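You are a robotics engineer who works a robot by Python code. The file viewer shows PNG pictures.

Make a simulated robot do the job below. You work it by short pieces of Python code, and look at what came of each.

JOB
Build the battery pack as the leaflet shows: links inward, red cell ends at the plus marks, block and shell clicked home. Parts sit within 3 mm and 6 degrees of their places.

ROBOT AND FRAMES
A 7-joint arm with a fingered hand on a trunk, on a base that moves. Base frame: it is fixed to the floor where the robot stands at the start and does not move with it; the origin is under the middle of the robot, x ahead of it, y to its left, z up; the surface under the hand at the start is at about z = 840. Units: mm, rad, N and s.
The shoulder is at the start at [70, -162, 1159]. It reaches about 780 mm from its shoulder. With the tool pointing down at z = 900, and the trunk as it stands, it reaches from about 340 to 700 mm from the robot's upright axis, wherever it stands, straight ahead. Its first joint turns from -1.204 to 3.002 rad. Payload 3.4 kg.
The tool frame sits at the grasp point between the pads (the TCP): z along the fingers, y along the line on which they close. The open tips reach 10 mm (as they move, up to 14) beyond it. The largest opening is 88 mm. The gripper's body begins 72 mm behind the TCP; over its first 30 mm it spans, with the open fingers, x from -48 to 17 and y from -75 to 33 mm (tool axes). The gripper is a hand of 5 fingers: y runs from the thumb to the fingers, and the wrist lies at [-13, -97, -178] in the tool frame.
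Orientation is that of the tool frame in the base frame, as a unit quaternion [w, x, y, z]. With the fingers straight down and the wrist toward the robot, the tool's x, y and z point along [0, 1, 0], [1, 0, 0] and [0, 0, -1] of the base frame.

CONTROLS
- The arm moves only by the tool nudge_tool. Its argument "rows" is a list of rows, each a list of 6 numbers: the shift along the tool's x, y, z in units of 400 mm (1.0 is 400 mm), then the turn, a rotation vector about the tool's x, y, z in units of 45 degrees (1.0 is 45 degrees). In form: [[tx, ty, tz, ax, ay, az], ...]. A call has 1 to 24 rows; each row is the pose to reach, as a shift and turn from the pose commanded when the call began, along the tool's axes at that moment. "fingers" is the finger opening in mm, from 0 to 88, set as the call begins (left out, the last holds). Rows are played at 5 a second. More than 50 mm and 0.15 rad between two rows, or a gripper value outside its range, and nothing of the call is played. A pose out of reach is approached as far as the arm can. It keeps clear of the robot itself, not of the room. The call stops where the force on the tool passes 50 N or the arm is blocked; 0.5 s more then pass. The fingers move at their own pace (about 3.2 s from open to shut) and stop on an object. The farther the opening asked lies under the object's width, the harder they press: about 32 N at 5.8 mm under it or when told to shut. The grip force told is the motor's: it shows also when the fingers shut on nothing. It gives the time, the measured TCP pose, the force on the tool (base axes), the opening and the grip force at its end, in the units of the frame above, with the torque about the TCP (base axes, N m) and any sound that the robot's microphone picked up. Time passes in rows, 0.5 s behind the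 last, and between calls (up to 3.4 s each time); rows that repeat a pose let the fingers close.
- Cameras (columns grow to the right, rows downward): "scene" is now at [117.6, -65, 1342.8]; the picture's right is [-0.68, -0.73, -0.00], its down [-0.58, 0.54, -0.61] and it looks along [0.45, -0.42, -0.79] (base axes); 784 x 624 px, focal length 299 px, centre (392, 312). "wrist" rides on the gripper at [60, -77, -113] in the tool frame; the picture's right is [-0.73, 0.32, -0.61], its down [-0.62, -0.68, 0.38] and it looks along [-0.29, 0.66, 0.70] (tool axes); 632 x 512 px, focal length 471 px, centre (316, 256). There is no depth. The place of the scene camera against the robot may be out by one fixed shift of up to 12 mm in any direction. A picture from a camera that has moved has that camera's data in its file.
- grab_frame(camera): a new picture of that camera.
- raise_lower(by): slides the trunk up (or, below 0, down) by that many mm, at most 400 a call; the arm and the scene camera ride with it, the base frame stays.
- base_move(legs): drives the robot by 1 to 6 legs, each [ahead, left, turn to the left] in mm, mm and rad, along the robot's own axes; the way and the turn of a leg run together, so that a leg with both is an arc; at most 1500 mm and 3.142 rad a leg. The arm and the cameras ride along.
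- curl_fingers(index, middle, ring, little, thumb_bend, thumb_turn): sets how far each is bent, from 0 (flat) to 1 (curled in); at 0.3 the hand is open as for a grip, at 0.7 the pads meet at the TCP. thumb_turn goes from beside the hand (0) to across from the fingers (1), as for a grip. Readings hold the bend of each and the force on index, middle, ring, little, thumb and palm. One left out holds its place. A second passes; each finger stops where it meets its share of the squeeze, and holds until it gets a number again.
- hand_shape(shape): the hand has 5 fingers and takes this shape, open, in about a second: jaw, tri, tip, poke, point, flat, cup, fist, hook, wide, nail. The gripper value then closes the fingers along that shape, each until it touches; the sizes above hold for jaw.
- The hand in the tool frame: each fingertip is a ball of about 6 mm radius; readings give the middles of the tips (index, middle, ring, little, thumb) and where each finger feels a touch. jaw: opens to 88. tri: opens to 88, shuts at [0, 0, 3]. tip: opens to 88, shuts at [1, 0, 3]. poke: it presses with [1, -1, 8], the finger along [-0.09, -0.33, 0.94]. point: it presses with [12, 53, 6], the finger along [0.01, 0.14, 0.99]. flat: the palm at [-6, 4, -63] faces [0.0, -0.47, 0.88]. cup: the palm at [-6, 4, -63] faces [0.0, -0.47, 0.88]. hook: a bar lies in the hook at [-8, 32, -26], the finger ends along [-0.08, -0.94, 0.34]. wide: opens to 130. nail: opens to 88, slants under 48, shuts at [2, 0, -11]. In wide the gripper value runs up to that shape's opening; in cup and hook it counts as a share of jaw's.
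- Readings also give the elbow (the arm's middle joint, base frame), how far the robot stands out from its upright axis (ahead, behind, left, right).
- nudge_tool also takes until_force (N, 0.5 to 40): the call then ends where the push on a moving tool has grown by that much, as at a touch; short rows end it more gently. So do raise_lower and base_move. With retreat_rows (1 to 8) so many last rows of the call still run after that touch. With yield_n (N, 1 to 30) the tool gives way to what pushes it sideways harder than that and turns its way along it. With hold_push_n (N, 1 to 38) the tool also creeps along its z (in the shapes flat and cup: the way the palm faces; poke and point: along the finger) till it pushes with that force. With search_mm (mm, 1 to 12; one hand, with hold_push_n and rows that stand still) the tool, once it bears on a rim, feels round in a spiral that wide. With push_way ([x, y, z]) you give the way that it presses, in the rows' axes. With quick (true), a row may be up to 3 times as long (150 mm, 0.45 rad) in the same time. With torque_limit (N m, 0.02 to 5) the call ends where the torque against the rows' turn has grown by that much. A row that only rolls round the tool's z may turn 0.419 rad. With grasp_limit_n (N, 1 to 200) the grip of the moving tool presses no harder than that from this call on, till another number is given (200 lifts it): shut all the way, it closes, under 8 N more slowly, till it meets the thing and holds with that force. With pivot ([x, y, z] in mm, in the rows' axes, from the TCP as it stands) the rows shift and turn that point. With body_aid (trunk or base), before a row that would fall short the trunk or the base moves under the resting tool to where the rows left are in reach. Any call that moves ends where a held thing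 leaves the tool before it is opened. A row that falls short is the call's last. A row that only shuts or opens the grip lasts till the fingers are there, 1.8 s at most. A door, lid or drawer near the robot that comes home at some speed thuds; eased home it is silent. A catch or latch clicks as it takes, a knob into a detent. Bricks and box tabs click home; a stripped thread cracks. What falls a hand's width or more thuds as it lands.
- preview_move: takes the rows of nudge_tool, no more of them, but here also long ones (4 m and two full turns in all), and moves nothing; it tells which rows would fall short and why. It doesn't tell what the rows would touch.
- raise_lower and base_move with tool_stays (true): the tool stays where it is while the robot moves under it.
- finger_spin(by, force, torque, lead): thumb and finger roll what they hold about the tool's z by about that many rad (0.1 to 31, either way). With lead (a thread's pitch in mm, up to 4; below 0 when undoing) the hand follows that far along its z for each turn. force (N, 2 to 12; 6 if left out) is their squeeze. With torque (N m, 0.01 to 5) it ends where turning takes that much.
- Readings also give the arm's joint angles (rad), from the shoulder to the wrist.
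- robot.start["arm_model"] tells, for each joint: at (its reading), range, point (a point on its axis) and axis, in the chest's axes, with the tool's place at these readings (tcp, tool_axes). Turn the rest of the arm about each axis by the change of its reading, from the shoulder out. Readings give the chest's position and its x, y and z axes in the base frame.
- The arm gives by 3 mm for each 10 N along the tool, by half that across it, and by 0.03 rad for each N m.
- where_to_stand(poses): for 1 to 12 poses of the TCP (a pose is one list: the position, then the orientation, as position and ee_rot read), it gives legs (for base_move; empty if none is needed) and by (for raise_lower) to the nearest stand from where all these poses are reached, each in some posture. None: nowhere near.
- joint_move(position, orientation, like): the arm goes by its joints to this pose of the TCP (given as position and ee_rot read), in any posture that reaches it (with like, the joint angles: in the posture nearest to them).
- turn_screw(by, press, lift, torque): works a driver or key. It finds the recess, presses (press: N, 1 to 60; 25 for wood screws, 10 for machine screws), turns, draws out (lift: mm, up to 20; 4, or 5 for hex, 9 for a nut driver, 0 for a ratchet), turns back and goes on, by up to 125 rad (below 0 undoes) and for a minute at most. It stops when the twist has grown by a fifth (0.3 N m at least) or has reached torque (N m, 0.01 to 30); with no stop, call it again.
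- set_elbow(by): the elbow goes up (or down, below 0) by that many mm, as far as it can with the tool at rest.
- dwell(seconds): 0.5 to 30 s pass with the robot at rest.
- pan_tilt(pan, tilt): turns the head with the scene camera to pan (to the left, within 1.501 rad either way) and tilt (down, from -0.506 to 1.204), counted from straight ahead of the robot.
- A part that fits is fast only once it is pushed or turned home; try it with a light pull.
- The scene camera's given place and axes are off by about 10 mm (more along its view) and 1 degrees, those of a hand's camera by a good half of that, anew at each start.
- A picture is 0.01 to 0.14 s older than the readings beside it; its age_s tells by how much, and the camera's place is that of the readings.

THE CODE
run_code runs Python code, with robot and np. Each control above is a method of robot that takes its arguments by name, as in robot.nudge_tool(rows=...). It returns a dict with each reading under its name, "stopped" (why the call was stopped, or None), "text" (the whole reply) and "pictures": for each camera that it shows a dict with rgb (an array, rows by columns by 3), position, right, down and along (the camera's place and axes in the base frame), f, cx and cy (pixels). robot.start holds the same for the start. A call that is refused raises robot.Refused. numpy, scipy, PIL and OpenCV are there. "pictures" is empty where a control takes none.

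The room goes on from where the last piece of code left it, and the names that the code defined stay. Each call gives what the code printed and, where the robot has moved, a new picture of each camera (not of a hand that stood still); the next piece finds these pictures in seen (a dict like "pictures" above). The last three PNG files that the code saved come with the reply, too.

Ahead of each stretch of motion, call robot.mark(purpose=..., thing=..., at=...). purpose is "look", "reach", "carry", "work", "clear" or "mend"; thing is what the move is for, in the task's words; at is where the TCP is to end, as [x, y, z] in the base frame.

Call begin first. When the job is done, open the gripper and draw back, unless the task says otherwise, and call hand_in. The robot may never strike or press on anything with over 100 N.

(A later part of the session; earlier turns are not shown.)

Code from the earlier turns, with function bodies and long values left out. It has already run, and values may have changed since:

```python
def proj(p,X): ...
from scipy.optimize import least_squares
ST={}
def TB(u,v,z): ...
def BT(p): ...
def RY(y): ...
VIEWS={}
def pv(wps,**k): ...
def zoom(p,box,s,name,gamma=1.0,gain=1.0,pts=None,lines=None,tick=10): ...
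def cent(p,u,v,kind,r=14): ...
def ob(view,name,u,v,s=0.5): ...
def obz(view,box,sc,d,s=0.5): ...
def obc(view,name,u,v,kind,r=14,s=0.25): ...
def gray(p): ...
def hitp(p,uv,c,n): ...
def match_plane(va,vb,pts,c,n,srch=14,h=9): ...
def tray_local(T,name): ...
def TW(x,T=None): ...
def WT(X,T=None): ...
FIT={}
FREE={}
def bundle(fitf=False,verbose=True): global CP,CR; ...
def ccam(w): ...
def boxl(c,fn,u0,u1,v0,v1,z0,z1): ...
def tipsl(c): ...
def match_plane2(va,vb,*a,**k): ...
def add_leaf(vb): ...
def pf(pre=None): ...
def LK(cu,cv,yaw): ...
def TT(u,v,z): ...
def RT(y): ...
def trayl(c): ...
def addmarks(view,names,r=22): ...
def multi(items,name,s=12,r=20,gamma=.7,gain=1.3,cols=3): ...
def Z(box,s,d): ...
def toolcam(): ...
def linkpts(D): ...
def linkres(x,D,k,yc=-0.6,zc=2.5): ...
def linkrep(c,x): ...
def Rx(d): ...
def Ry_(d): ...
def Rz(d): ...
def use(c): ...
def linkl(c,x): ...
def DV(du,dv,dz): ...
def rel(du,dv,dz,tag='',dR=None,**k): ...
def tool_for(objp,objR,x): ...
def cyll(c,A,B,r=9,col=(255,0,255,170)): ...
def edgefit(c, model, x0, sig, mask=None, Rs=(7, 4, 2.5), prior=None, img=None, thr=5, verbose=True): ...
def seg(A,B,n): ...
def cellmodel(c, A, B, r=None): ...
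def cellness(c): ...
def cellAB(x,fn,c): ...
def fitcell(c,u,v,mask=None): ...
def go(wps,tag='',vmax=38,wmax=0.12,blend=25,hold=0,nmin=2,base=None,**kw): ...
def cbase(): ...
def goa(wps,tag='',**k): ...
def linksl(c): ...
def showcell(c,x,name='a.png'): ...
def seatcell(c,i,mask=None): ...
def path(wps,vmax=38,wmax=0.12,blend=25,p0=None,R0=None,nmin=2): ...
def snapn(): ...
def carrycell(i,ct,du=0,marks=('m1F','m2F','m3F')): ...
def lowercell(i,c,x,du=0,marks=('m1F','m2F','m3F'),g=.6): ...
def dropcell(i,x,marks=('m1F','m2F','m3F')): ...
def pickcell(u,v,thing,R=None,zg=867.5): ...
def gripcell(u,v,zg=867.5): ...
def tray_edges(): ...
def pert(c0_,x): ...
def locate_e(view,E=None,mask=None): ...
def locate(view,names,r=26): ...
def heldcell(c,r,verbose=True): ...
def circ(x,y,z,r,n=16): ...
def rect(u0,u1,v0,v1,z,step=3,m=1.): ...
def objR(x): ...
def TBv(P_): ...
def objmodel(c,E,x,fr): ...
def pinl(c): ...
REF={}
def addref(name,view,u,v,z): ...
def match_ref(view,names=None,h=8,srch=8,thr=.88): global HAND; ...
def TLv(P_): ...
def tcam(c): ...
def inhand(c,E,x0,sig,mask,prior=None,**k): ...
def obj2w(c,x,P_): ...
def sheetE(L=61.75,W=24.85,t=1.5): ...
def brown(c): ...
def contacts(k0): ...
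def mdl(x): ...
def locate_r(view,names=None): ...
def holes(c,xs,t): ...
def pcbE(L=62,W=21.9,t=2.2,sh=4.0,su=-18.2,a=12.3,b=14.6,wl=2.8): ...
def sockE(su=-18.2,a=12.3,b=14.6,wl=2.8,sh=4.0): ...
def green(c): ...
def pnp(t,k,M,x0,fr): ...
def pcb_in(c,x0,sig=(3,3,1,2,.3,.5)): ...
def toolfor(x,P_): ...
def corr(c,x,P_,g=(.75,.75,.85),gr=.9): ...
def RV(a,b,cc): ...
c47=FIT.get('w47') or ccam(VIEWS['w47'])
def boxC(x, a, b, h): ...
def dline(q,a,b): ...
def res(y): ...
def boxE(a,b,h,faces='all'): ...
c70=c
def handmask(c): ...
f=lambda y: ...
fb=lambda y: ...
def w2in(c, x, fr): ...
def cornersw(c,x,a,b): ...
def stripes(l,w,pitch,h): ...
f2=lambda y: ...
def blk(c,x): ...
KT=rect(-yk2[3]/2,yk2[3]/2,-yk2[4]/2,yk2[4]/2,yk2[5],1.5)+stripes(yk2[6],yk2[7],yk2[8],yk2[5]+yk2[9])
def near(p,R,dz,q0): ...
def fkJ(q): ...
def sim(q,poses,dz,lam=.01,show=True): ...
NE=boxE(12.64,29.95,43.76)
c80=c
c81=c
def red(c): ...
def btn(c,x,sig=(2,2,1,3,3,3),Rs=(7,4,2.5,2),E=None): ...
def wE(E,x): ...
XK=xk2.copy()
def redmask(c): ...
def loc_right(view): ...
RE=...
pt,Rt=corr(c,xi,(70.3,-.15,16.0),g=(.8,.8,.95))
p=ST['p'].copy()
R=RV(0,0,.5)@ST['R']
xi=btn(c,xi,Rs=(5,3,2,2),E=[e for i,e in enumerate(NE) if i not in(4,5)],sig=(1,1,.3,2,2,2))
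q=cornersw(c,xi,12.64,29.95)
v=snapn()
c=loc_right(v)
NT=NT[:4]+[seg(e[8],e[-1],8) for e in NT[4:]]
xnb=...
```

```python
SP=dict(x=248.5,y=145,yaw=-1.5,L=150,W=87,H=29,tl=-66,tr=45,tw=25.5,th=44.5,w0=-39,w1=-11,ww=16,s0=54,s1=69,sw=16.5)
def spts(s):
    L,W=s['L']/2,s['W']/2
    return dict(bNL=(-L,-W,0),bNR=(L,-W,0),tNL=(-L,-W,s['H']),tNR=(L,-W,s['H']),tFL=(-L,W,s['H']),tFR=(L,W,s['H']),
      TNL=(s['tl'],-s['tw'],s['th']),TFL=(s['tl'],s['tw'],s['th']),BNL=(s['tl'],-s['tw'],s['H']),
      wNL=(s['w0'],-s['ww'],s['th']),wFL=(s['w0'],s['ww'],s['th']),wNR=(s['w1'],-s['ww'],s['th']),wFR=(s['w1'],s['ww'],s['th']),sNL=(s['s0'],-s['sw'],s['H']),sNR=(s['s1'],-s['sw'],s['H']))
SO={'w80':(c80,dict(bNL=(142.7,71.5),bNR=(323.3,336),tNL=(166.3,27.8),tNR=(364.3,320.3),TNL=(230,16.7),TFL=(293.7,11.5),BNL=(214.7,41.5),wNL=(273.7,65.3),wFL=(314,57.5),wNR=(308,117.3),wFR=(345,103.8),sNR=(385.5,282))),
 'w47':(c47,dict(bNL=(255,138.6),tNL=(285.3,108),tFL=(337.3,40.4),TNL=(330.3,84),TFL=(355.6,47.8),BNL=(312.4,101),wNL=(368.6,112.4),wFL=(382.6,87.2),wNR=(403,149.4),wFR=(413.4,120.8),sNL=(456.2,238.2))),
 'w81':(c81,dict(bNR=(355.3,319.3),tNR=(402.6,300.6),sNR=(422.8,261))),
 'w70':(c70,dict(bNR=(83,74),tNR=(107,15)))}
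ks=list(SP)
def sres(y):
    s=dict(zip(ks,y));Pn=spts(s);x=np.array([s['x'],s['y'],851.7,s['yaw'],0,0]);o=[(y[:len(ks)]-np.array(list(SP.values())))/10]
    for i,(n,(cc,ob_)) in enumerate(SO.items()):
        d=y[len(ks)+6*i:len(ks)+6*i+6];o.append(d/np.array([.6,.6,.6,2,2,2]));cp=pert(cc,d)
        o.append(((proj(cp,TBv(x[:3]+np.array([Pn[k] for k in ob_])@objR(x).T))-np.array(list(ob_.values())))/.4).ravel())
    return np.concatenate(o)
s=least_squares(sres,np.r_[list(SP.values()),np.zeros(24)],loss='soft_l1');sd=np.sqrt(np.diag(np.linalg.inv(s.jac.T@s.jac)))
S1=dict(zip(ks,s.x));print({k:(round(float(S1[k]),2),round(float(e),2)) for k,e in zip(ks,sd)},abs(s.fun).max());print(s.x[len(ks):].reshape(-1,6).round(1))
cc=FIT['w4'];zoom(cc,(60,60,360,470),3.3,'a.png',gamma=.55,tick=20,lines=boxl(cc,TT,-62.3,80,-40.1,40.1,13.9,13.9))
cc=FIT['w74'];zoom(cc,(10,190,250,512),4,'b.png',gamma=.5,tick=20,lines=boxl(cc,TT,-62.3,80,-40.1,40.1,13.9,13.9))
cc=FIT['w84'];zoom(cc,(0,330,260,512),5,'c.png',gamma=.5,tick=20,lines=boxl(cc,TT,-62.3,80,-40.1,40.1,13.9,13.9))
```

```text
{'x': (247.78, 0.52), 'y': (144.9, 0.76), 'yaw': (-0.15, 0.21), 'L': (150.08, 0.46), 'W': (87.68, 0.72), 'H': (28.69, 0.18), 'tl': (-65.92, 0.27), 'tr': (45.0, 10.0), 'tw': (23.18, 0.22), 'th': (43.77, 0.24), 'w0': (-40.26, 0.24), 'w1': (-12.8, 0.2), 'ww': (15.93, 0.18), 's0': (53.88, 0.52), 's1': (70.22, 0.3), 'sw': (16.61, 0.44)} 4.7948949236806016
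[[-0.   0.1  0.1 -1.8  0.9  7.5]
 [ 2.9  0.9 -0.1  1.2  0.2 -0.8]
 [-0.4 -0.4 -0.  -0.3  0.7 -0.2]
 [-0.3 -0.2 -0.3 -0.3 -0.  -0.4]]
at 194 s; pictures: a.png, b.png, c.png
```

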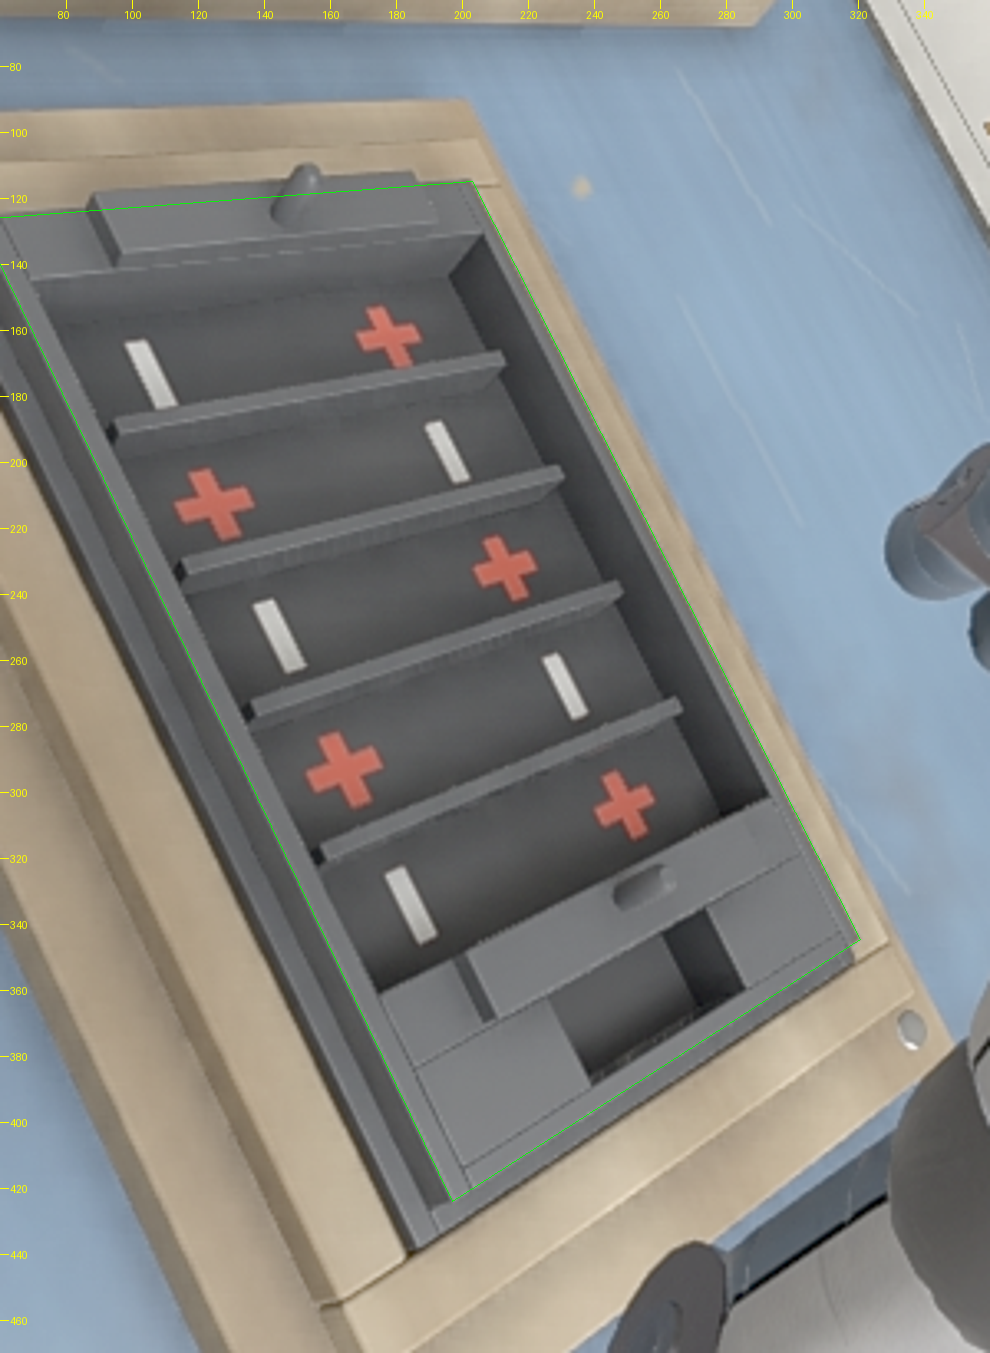

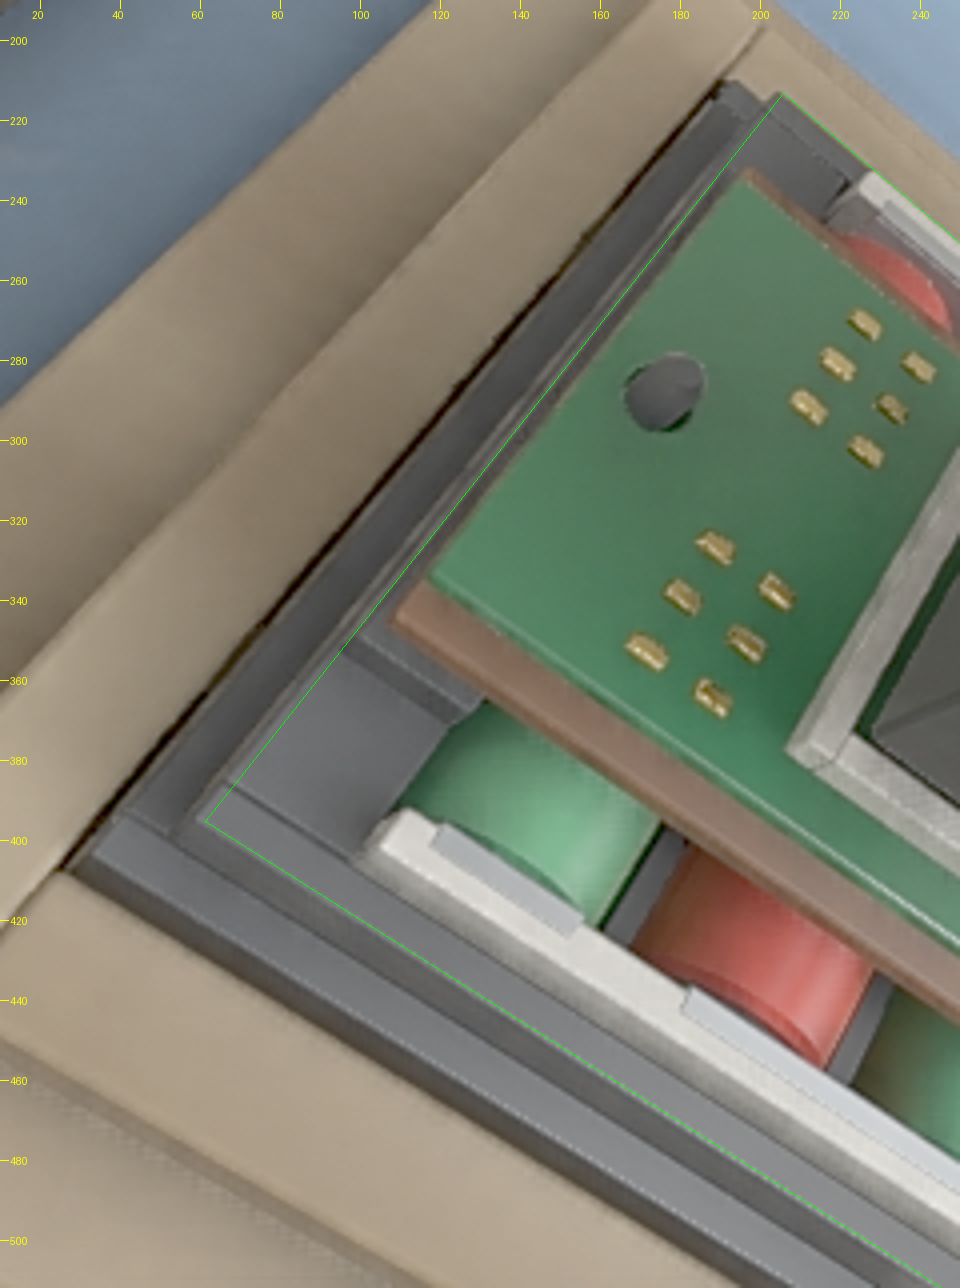

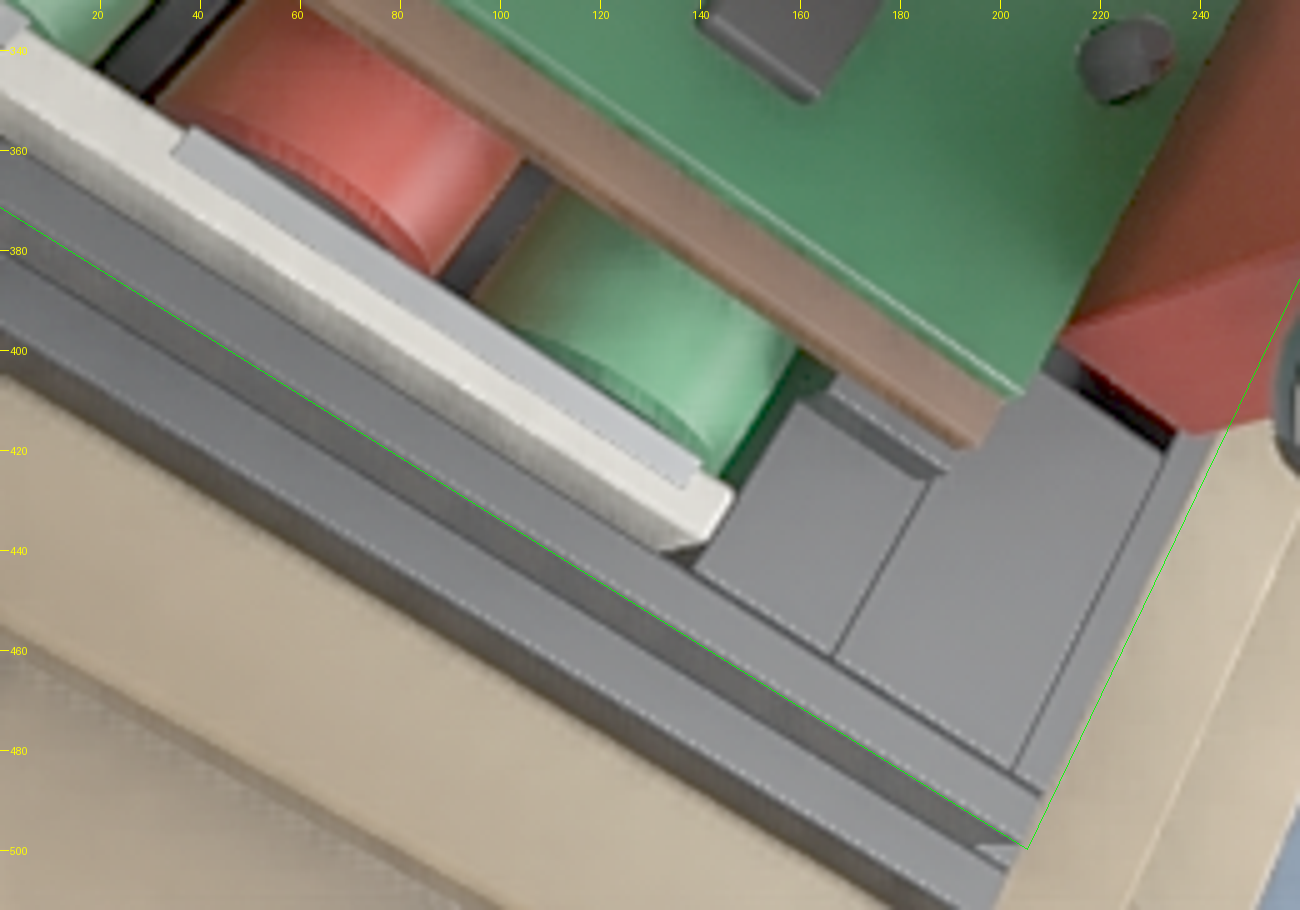

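```python
p=ST['p'].copy();R=ST['R'];RS=RY(-.15)
tgt=TB(245.8,144.9,911)
wps=[(p+[0,0,26],R,13),(tgt+DV(-8,-6,16),RS,30),(tgt,RS,10)]
q1=sim(ST['r']['joint angles'],path(wps,blend=12),91)
print(pv(wps,blend=12))
```

```text
0 [ 68.  16. 900.] [ 0.06  1.6  -0.78  2.01  0.39 -0.67  1.48] smin 0.086 dq 0.03
1 [ 68.  17. 911.] [ 0.07  1.64 -0.77  2.03  0.42 -0.67  1.48] smin 0.085 dq 0.03
2 [ 74.  21. 921.] [ 0.07  1.67 -0.76  2.02  0.46 -0.64  1.45] smin 0.081 dq 0.04
3 [ 94.  36. 922.] [ 0.06  1.67 -0.74  1.93  0.54 -0.56  1.37] smin 0.073 dq 0.09
4 [117.  52. 923.] [ 0.04  1.67 -0.71  1.82  0.68 -0.48  1.22] smin 0.063 dq 0.15
5 [140.  68. 923.] [ 0.01  1.64 -0.65  1.69  0.87 -0.42  1.  ] smin 0.055 dq 0.22
6 [163.  85. 924.] [-0.    1.6  -0.59  1.56  1.11 -0.41  0.7 ] smin 0.055 dq 0.30
7 [186. 101. 925.] [ 0.04  1.53 -0.54  1.41  1.34 -0.45  0.38] smin 0.063 dq 0.32
8 [208. 118. 926.] [ 0.13  1.44 -0.49  1.24  1.48 -0.54  0.1 ] smin 0.067 dq 0.28
9 [230. 133. 927.] [ 0.26  1.33 -0.45  1.05  1.54 -0.65 -0.12] smin 0.063 dq 0.22
10 [240. 140. 922.] [ 0.34  1.27 -0.45  0.94  1.54 -0.7  -0.23] smin 0.058 dq 0.12
11 [244. 144. 915.] [ 0.38  1.23 -0.44  0.87  1.54 -0.72 -0.3 ] smin 0.054 dq 0.07
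12 [246. 145. 911.] [ 0.41  1.22 -0.44  0.83  1.54 -0.72 -0.33] smin 0.052 dq 0.03
every row is in reach
at 194 s; pictures: scene, wrist
```

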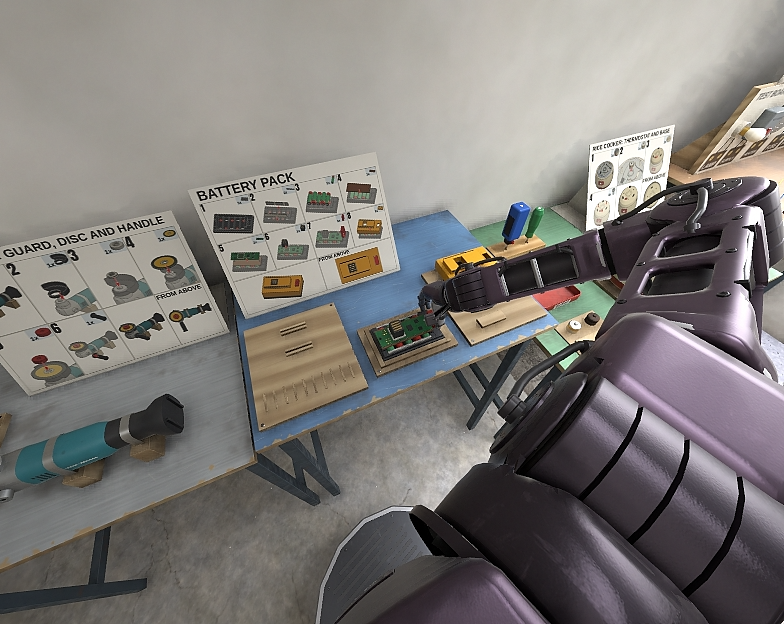

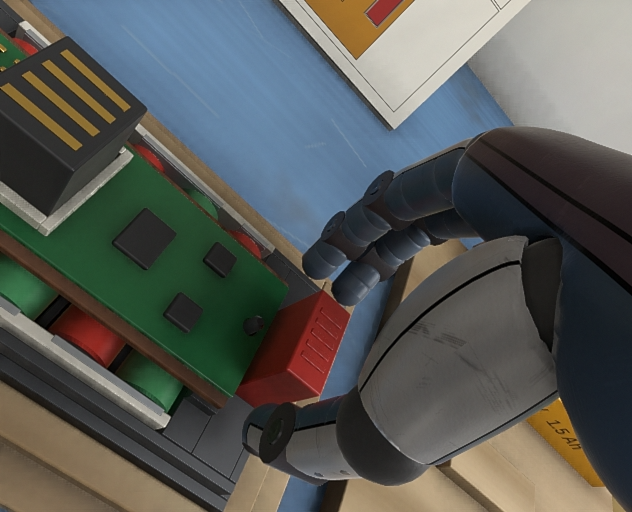

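```python
robot.mark(purpose='reach',thing='shell',at=TB(245.8,144.9,892).round(1).tolist())
wps=[(p+[0,0,30],R,12),(tgt+DV(-8,-6,17),RS,26),(tgt,RS,10)]
r=goa(wps,'to shell',blend=11,fingers=66)
v=snapn();c=ccam(VIEWS[v]);print(v,BT(c['tp']),r['fingertips'])
def shellE(s):
    L,W,H=s['L']/2,s['W']/2,s['H']
    return [seg((-L+1,-W,0),(L-1,-W,0),40),seg((-L+1,-W,H),(L-1,-W,H),40),seg((-L,-W+1,H),(-L,W-1,H),30),seg((-L,-W,1),(-L,-W,H-1),12),seg((-L+1,W,H),(-L+12,W,H),6),
      seg((s['tl'],-s['tw']+1,s['th']),(s['tl'],s['tw']-1,s['th']),12),seg((L,-W+1,H),(L,-10,H),12)]+[seg(e[0],e[-1],12) for e in rect(s['w0'],s['w1'],-s['ww'],s['ww'],s['th'])]
xh=np.array([S1['x'],S1['y'],851.7,S1['yaw'],0,0]);HE=shellE(S1)
zoom(c,(0,0,632,512),2,'a.png',gamma=.9,tick=50,lines=objmodel(c,HE,xh,TBv))
```

```text
#98 to shell t=198.4 p [433.2, -626.9, 910.2] yaw -0.0 zax [-0.001  0.002 -1.   ] F [-0.2, -0.5, 1.0] M [-0.02, -0.02, -0.02] w 67.3 gf 0.1 ff [0.0, 0.0, 0.0, 0.0, 0.0, 0.0] q [0.342, 1.203, -0.325, 0.869, 1.466, -0.752, -0.307] chest 1252.6 STOP: None
    {"joints allow a turn about the tool's z of": [1.745, -0.349]}
w87 [245.22519532 145.38530526 910.59983111] [[7.1, 39.0, 4.1], [-6.6, 38.0, 3.3], [-22.1, -6.0, -45.9], [-29.5, -7.4, -51.9], [0.2, -39.4, 3.4]]
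at 198 s; pictures: scene, wrist, a.png
```

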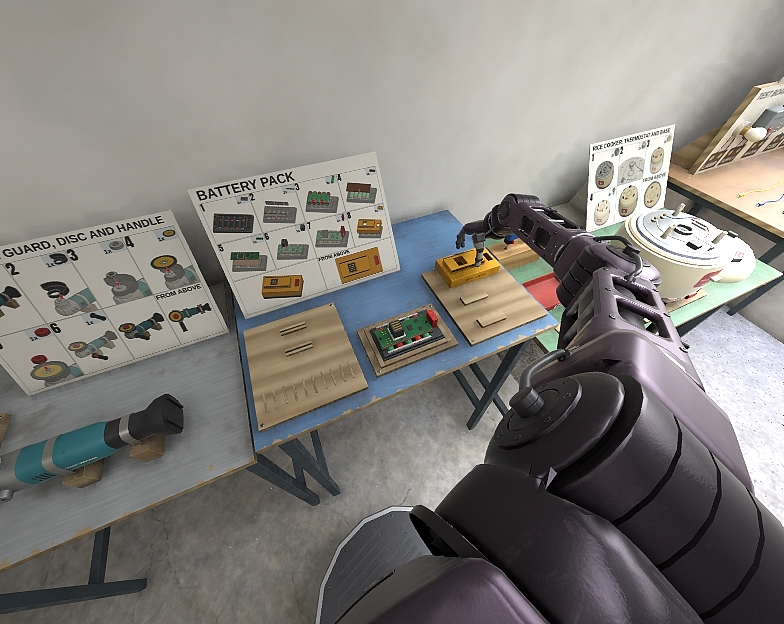

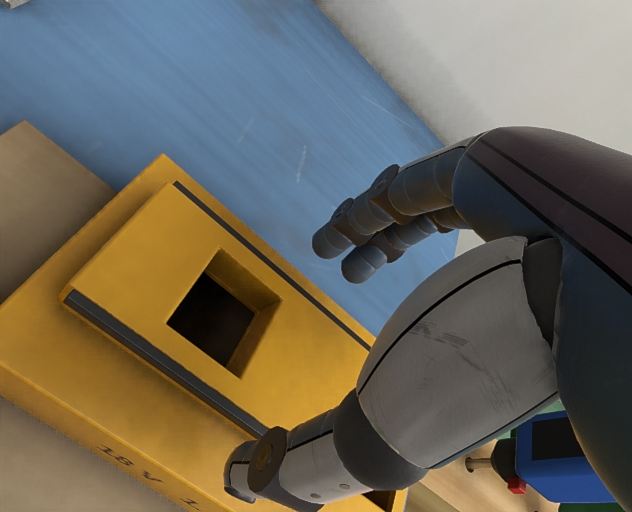

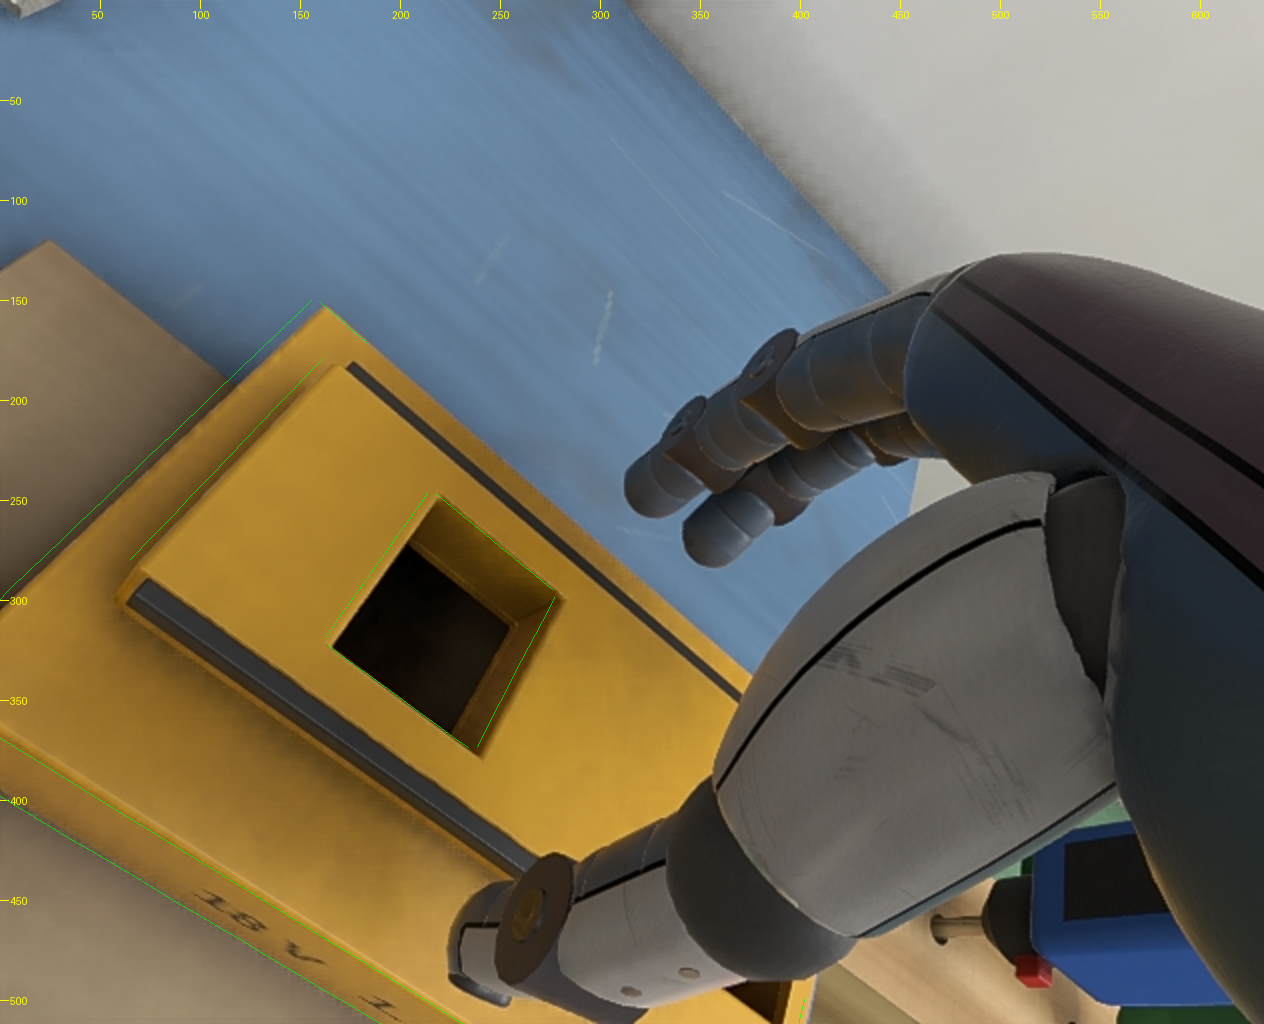

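```python
c87=c
def shellE(s):
    L,W,H=s['L']/2,s['W']/2,s['H']
    return [seg((-L+1,-W,0),(L-1,-W,0),50),seg((-L+1,-W,H),(L-1,-W,H),30),seg((-L,-W+1,H),(-L,W-1,H),30),seg((-L,-W,1),(-L,-W,H-1),12),seg((-L+1,W,H),(-L+9,W,H),10),
      seg((s['tl'],-s['tw']+1,s['th']),(s['tl'],s['tw']-1,s['th']),12),seg((L,-W+1,H),(L,-10,H),12)]+[seg(e[0],e[-1],12) for e in rect(s['w0'],s['w1'],-s['ww'],s['ww'],s['th'])]
HE=shellE(S1)
xh=edgefit(c,lambda x:objmodel(c,HE,x,TBv),xh+[2,0,0,0,0,0],np.array([2,2,.5,2,.2,.2]),mask=handmask(c),thr=2,Rs=(4,3,2))
RS=RY(xh[3]);tgt=TB(xh[0]-2.5,xh[1]+.8,xh[2]+40.8)
d=tgt-c['tp'];d[:2]*=.75;print(d)
p=ST['p'].copy()
r=go([(p+[d[0],d[1],-7],RS,6),(p+d,RS,5)],'down',blend=4,fingers=60)
v=snapn();c=ccam(VIEWS[v]);print(v,BT(c['tp']),r['fingertips'])
x0=w2in(c,xh,TBv);print(x0.round(2))
xs=inhand(c,HE,x0,(1.5,1.5,.7,1,.3,.3),handmask(c),thr=2)
zoom(c,(0,0,632,512),2,'a.png',gamma=.9,tick=50,lines=objmodel(tcam(c),HE,xs,TLv))
```

```text
edgefit [249.25 144.94 851.74  -0.83  -0.14   0.18] sd [0.07 0.05 0.13 0.06 0.13 0.08] n 134 inl 102
[ -0.12886209  -1.16528912 -18.06460266]
#99 down t=199.7 p [431.8, -628.2, 892.0] yaw -0.5 zax [ 0.001  0.006 -1.   ] F [0.2, -0.3, 0.5] M [-0.02, -0.01, -0.01] w 61.0 gf 0.1 ff [0.0, 0.1, 0.1, 0.0, 0.0, 0.0] q [0.36, 1.157, -0.325, 0.803, 1.464, -0.733, -0.358] chest 1252.6 STOP: None
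    {"joints allow a turn about the tool's z of": [0.0, -0.175]}
w88 [247.0004713  144.81147506 891.74102224] [[7.2, 36.1, 2.5], [-6.9, 36.1, 3.2], [-22.1, -6.0, -45.9], [-31.0, -7.1, -52.5], [0.8, -35.6, 3.1]]
[  2.47   0.2  -39.99  -0.32  -0.46   0.26]
edgefit [  2.78   0.53 -40.17  -0.37  -0.68   0.28] sd [0.07 0.06 0.14 0.06 0.14 0.09] n 135 inl 104
at 200 s; pictures: scene, wrist, a.png
```

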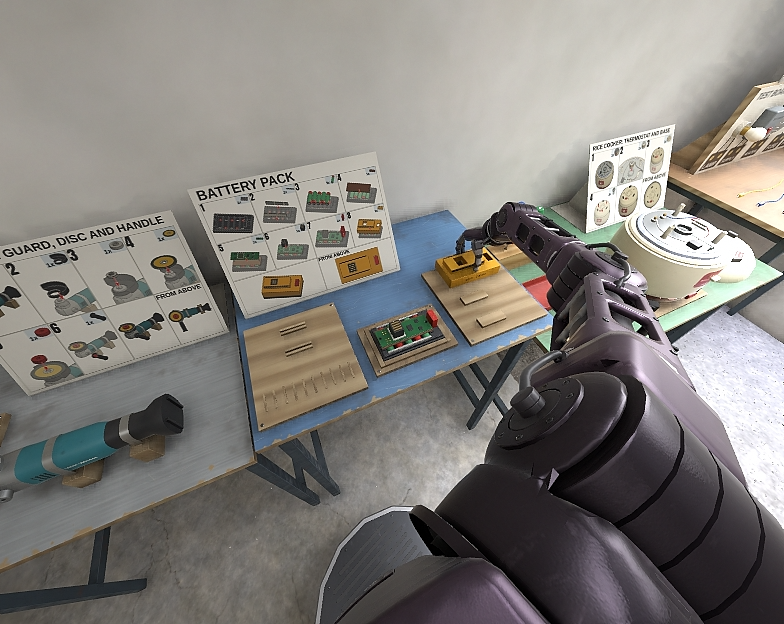

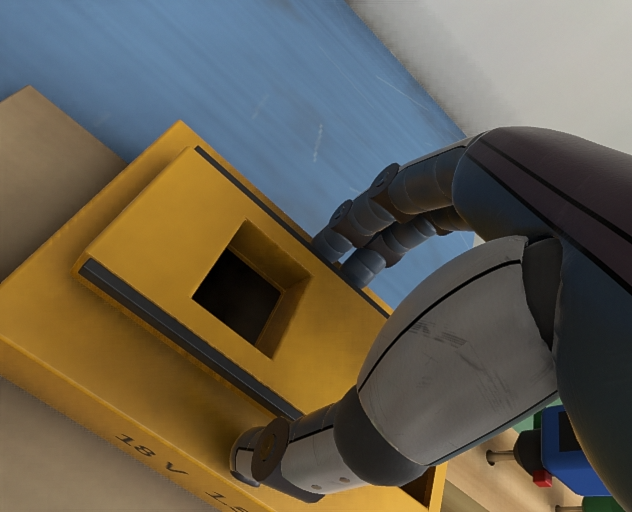

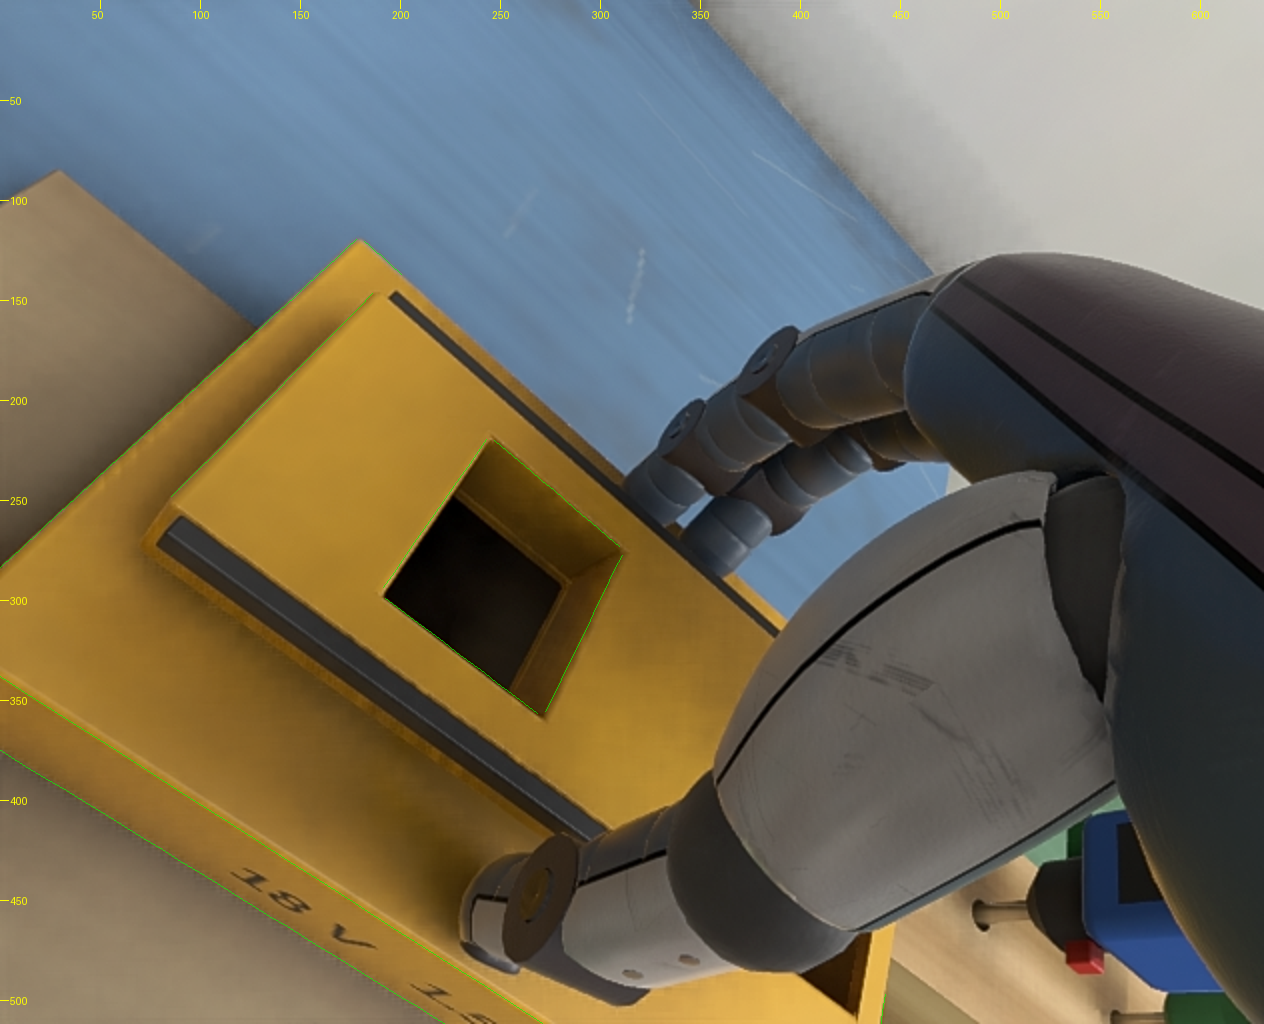

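```python
c88=c;xs88=xs.copy()
r=rel(0,0.6,0,'grip',fingers=0,grasp_limit_n=22)
v=snapn();c=ccam(VIEWS[v]);print(v,BT(c['tp']),r['fingertips'])
xs=inhand(c,HE,xs+[0,-1.5,0,0,0,0],(1.5,2,1,1,1,1),handmask(c),thr=2)
zoom(c,(0,0,632,512),2,'a.png',gamma=.9,tick=50,lines=objmodel(tcam(c),HE,xs,TLv))
print(REF, {k:np.round(BT(np.array(w)),1).tolist() for k,w in FREE.items()})
```

```text
#100 grip t=201.3 p [434.8, -628.5, 891.3] yaw -0.5 zax [-0.001  0.004 -1.   ] F [-0.5, 0.5, 0.4] M [0.04, -0.01, 0.03] w 39.6 gf 22.5 ff [13.4, 16.8, 0.0, 0.0, 26.6, 0.0] q [0.374, 1.152, -0.326, 0.791, 1.459, -0.737, -0.365] chest 1252.6 STOP: None
    {'touch': [[7.9, 25.4, 0.3], [-8.3, 23.6, 2.8], None, None, [1.7, -28.5, 1.1]], "joints allow a turn about the tool's z of": [0.0, -0.175]}
w89 [246.54605081 146.63131799 891.58291666] [[8.0, 26.2, 2.6], [-6.8, 26.0, 2.5], [-20.4, -5.7, -49.9], [-30.8, -6.9, -55.1], [0.2, -29.7, 2.8]]
edgefit [  2.4   -0.7  -38.46  -0.18  -0.96   0.33] sd [0.09 0.06 0.17 0.06 0.16 0.08] n 128 inl 101
{'Tchip': ('w33', (185, 113), 840), 'Tnest': ('w33', (134, 108), 851.6), 'Tfr1': ('w33', (162, 136), 860), 'Tfr2': ('w33', (176, 152), 860), 'Tlk1': ('w33', (70, 358), np.float64(874.1717900904514)), 'Tlk2': ('w33', (119, 386), np.float64(874.1717900904514)), 'Tlk3': ('w33', (150, 407), np.float64(874.1717900904514)), 'Twall': ('w33', (23, 345), np.float64(870.2717900904514))} {'chip1': [-81.2, 105.1, 840.3], 'bLc': [-121.0, 181.9, 852.4], 'L0': [-70.6, 269.9, 922.5], 'L3': [-45.8, 270.2, 922.3], 'L6': [-91.6, 267.2, 919.0], 'L16': [-45.3, 309.0, 990.2], 'L22': [-51.8, 245.7, 880.6], 'L23': [-49.7, 297.9, 971.2], 'L38': [-80.3, 231.3, 856.6], 'L60': [-73.8, 240.1, 871.0], 'L61': [-58.2, 283.9, 946.6], 'L1': [-109.9, 269.3, 922.8], 'L17': [-36.9, 249.2, 886.1], 'L26':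 [-47.7, 319.9, 1009.0], 'L28': [-192.2, 230.3, 857.5], 'L29': [-118.0, 285.5, 951.3], 'L36': [-175.2, 255.8, 900.2], 'L46': [-76.5, 300.5, 976.0], 'L48': [-32.8, 335.3, 1034.7], 'L52': [-195.6, 245.3, 883.8], 'L55': [-84.9, 292.9, 963.0], 'L64': [-124.2, 272.2, 927.4], 'L68': [-100.3, 288.9, 955.9], 'L20': [-274.7, 240.1, 878.1], 'L25': [-213.4, 281.8, 948.6], 'L31': [-249.2, 272.2, 933.0], 'L32': [-149.4, 274.4, 932.3], 'L37': [-234.7, 255.3, 903.4], 'L40': [-234.6, 286.9, 958.5], 'L45': [-257.2, 264.6, 920.5], 'L50': [-247.3, 254.9, 903.2], 'L51': [-273.8, 246.9, 889.9], 'L53': [-265.7, 253.3, 901.1], 'L56': [-158.8, 292.5, 963.9], 'L57': [-160.9, 280.1, 944.1], 'L58': [-224.4, 270.6, 929.7], 'L63': [-200.2, 257.7, 904.5], 'L66': [-178.7, 281.6, 948.4], 'L67': [-211.3, 247.0, 887.9], 'K1RF': [-178.6, 138.8, 871.2], 'K1RN': [-178.4, 136.2, 870.9], 'L7': [-188.6, 301.8, 983.0], 'L27': [-199.2, 296.6, 974.3], 'L41': [-191.6, 292.6, 966.8], 'K1LF': [-282.1, 138.2, 871.7], 'K1LN': [-282.2, 135.3, 871.0], 'K1LB': [-282.1, 135.4, 853.7], 'K1rail': [-260.3, 130.7, 849.5], 'K1rail2': [-260.0, 133.2, 861.2], 'L34': [48.2, 277.2, 932.7], 'scrFR': [97.1, 70.3, 852.4], 'P_hL': [154.1, 48.7, 863.1], 'S_NL': [149.5, -45.2, 868.4], 'S_FL': [149.6, 5.2, 865.3], 'S_hL': [154.9, -19.6, 865.5], 'P_NL': [148.7, 27.1, 862.4], 'P_FL': [148.4, 70.6, 862.9], 'P_oFL': [177.3, 65.4, 867.9], 'P_oFR': [207.2, 66.3, 867.4], 'P_oNL': [177.4, 30.7, 867.7], 'P_iFL': [180.1, 62.2, 868.4], 'P_iNL': [180.3, 34.6, 866.5], 'pinL': [-59.4, 12.7, 886.2], 'pinR': [53.1, 13.2, 886.5], 'Tchip': [-81.4, 105.4, 840.3], 'Tnest': [-94.1, 76.3, 851.7], 'Tlk2': [-40.1, -21.7, 874.1], 'L33': [34.5, 265.7, 913.5], 'L47': [36.0, 232.2, 856.6], 'Tfr1': [-78.5, 66.3, 860.9], 'Tfr2': [-70.9, 65.7, 859.7], 'Tlk3': [-29.7,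 -21.1, 871.9], 'Tlk1': [-54.0, -22.6, 874.4], 'Twall': [-64.4, -24.8, 870.3], 'P_NR': [272.9, 27.8, 862.7], 'H_bNL': [174.3, 96.4, 854.4], 'H_tNL': [174.8, 98.7, 880.3], 'H_tFL': [174.2, 185.4, 880.9], 'H_rFL': [183.7, 166.8, 895.2], 'H_rNL': [183.3, 115.3, 898.0], 'H_wFL': [209.4, 158.7, 895.7], 'H_wNL': [208.4, 123.7, 897.3], 'H_wFR': [237.5, 161.3, 894.3], 'H_wNR': [236.8, 126.3, 895.8], 'P_oNR': [207.6, 31.5, 866.7], 'P_iFR': [204.4, 63.1, 867.3], 'P_iNR': [205.1, 35.8, 864.6]}
at 201 s; pictures: scene, wrist, a.png
```

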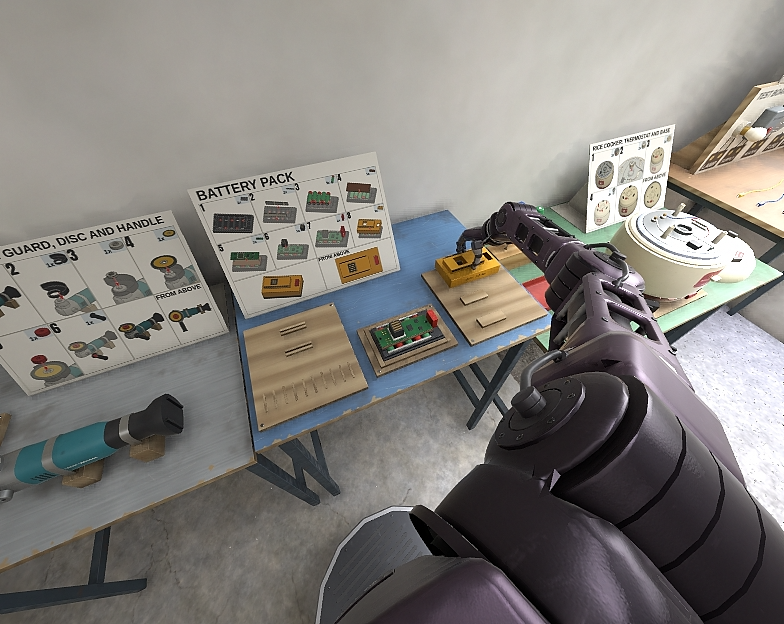

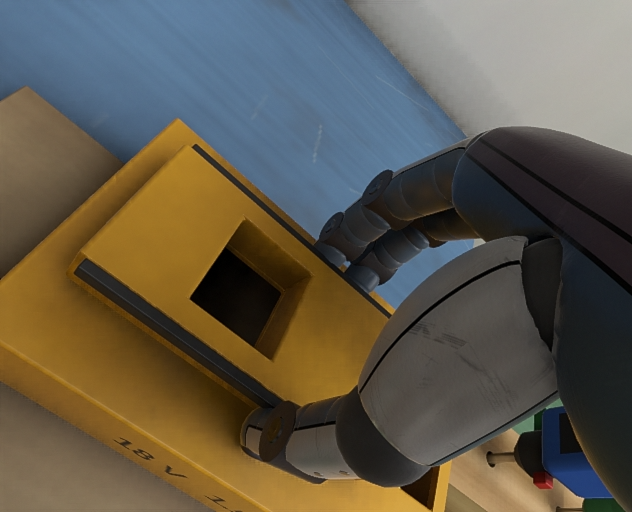

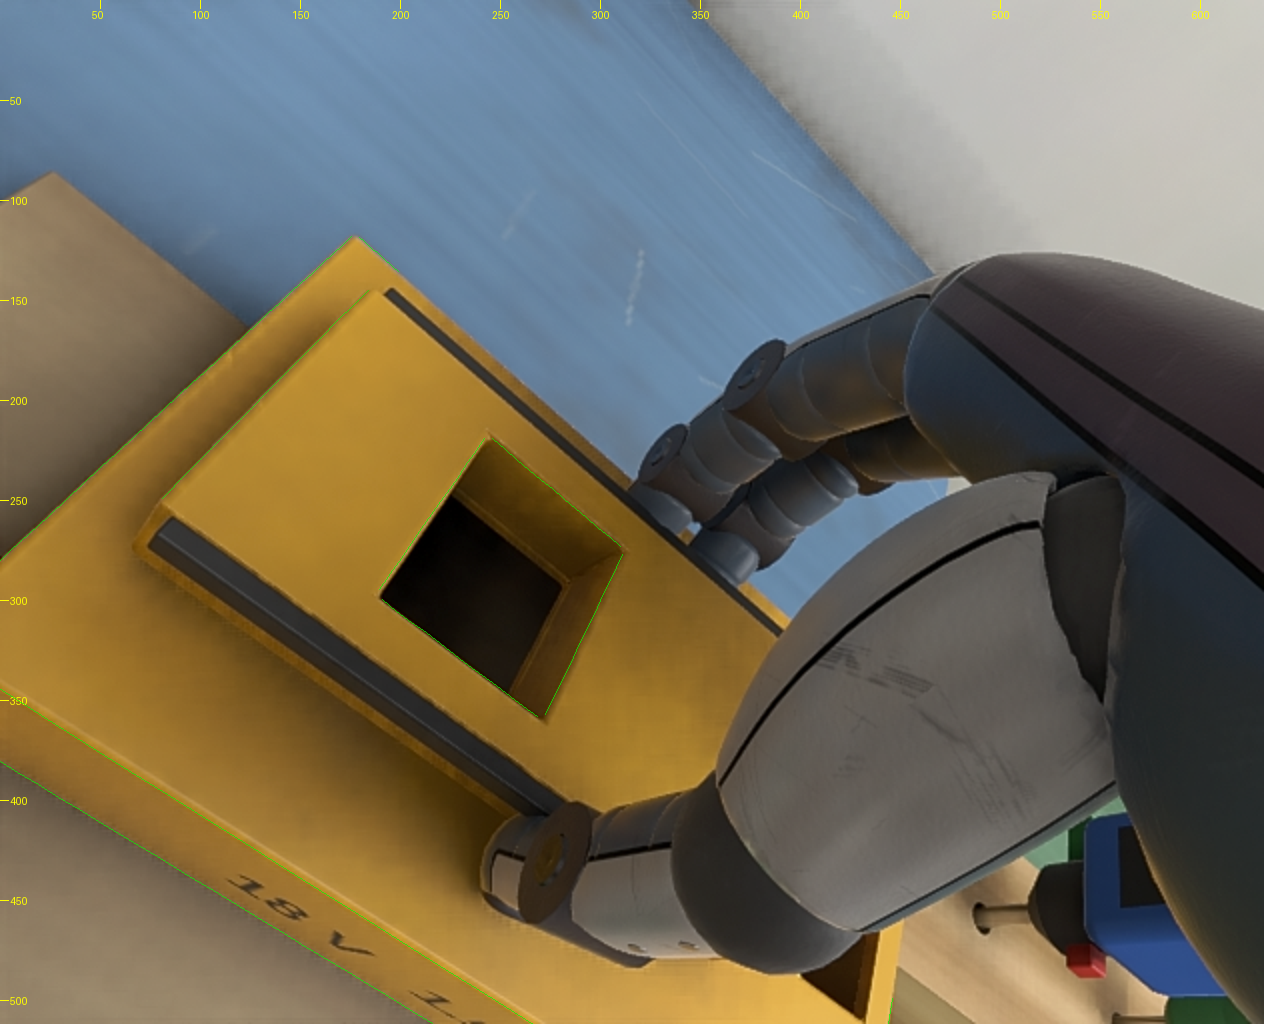

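```python
c89=c
tgt,R1=toolfor(xs,(8.6,1.0,49));print(WT(tgt))
p=ST['p'].copy();R=ST['R']
robot.mark(purpose='carry',thing='shell',at=(tgt-[0,0,36]).round(1).tolist())
wps=[(p+[0,0,18],R,9),(p+DV(-30,-16,68),R,20),(tgt+DV(6,3,19),R1,25),(tgt,R1,8)]
q1=sim(ST['r']['joint angles'],path(wps,blend=12),91,show=False);print(q1.round(2))
r=goa(wps,'carry shell',blend=12)
v=snapn();c=ccam(VIEWS[v]);print(v,WT(c['tp']),r['fingertips'])
xs=inhand(c,HE,xs,(1.5,2,1,2,2,2),handmask(c),thr=2)
q=cornersw(c,xs,S1['L'],S1['W']);print(q.round(2),q.mean(0).round(2))
zoom(c,(0,0,632,512),2,'a.png',gamma=.7,tick=50,lines=objmodel(tcam(c),HE,xs,TLv)+[dict(c=(255,0,255,200),l=l) for l in boxl(c,TT,-62.8,79.8,-40.1,40.1,13.9,13.9)+[proj(c,e) for e in tray_edges()]])
```

```text
[ 6.84346103  1.91567406 87.48779367]
[ 0.03  1.53 -0.53  2.18  0.56 -0.93  1.37]
#101 carry shell t=206.1 p [391.7, -354.5, 943.2] yaw 0.3 zax [ 0.005  0.013 -1.   ] F [0.7, -0.3, -0.9] M [-0.01, 0.0, 0.0] w 38.7 gf 21.3 ff [14.3, 18.7, 0.0, 0.1, 27.0, 0.0] q [0.044, 1.527, -0.545, 2.199, 0.539, -0.953, 1.384] chest 1251.3 STOP: None
    {'touch': [[6.9, 25.5, 0.4], [-7.5, 23.3, 4.8], None, None, [0.2, -27.9, 1.2]], "joints allow a turn about the tool's z of": [0.349, -0.524]}
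w90 [ 5.69010706  2.98283932 87.26238263] [[6.6, 26.1, 2.3], [-8.0, 24.3, 3.5], [-21.2, -3.7, -55.5], [-31.0, -5.3, -59.0], [0.2, -29.7, 2.8]]
edgefit [  2.6   -2.53 -37.05  -0.19  -0.52  -0.46] sd [0.09 0.06 0.19 0.06 0.16 0.09] n 126 inl 105
[[-67.44 -43.04  50.84]
 [ 82.64 -43.69  50.16]
 [ 83.01  43.99  49.51]
 [-67.07  44.64  50.2 ]] [ 7.78  0.47 50.18]
at 206 s; pictures: scene, wrist, a.png
```

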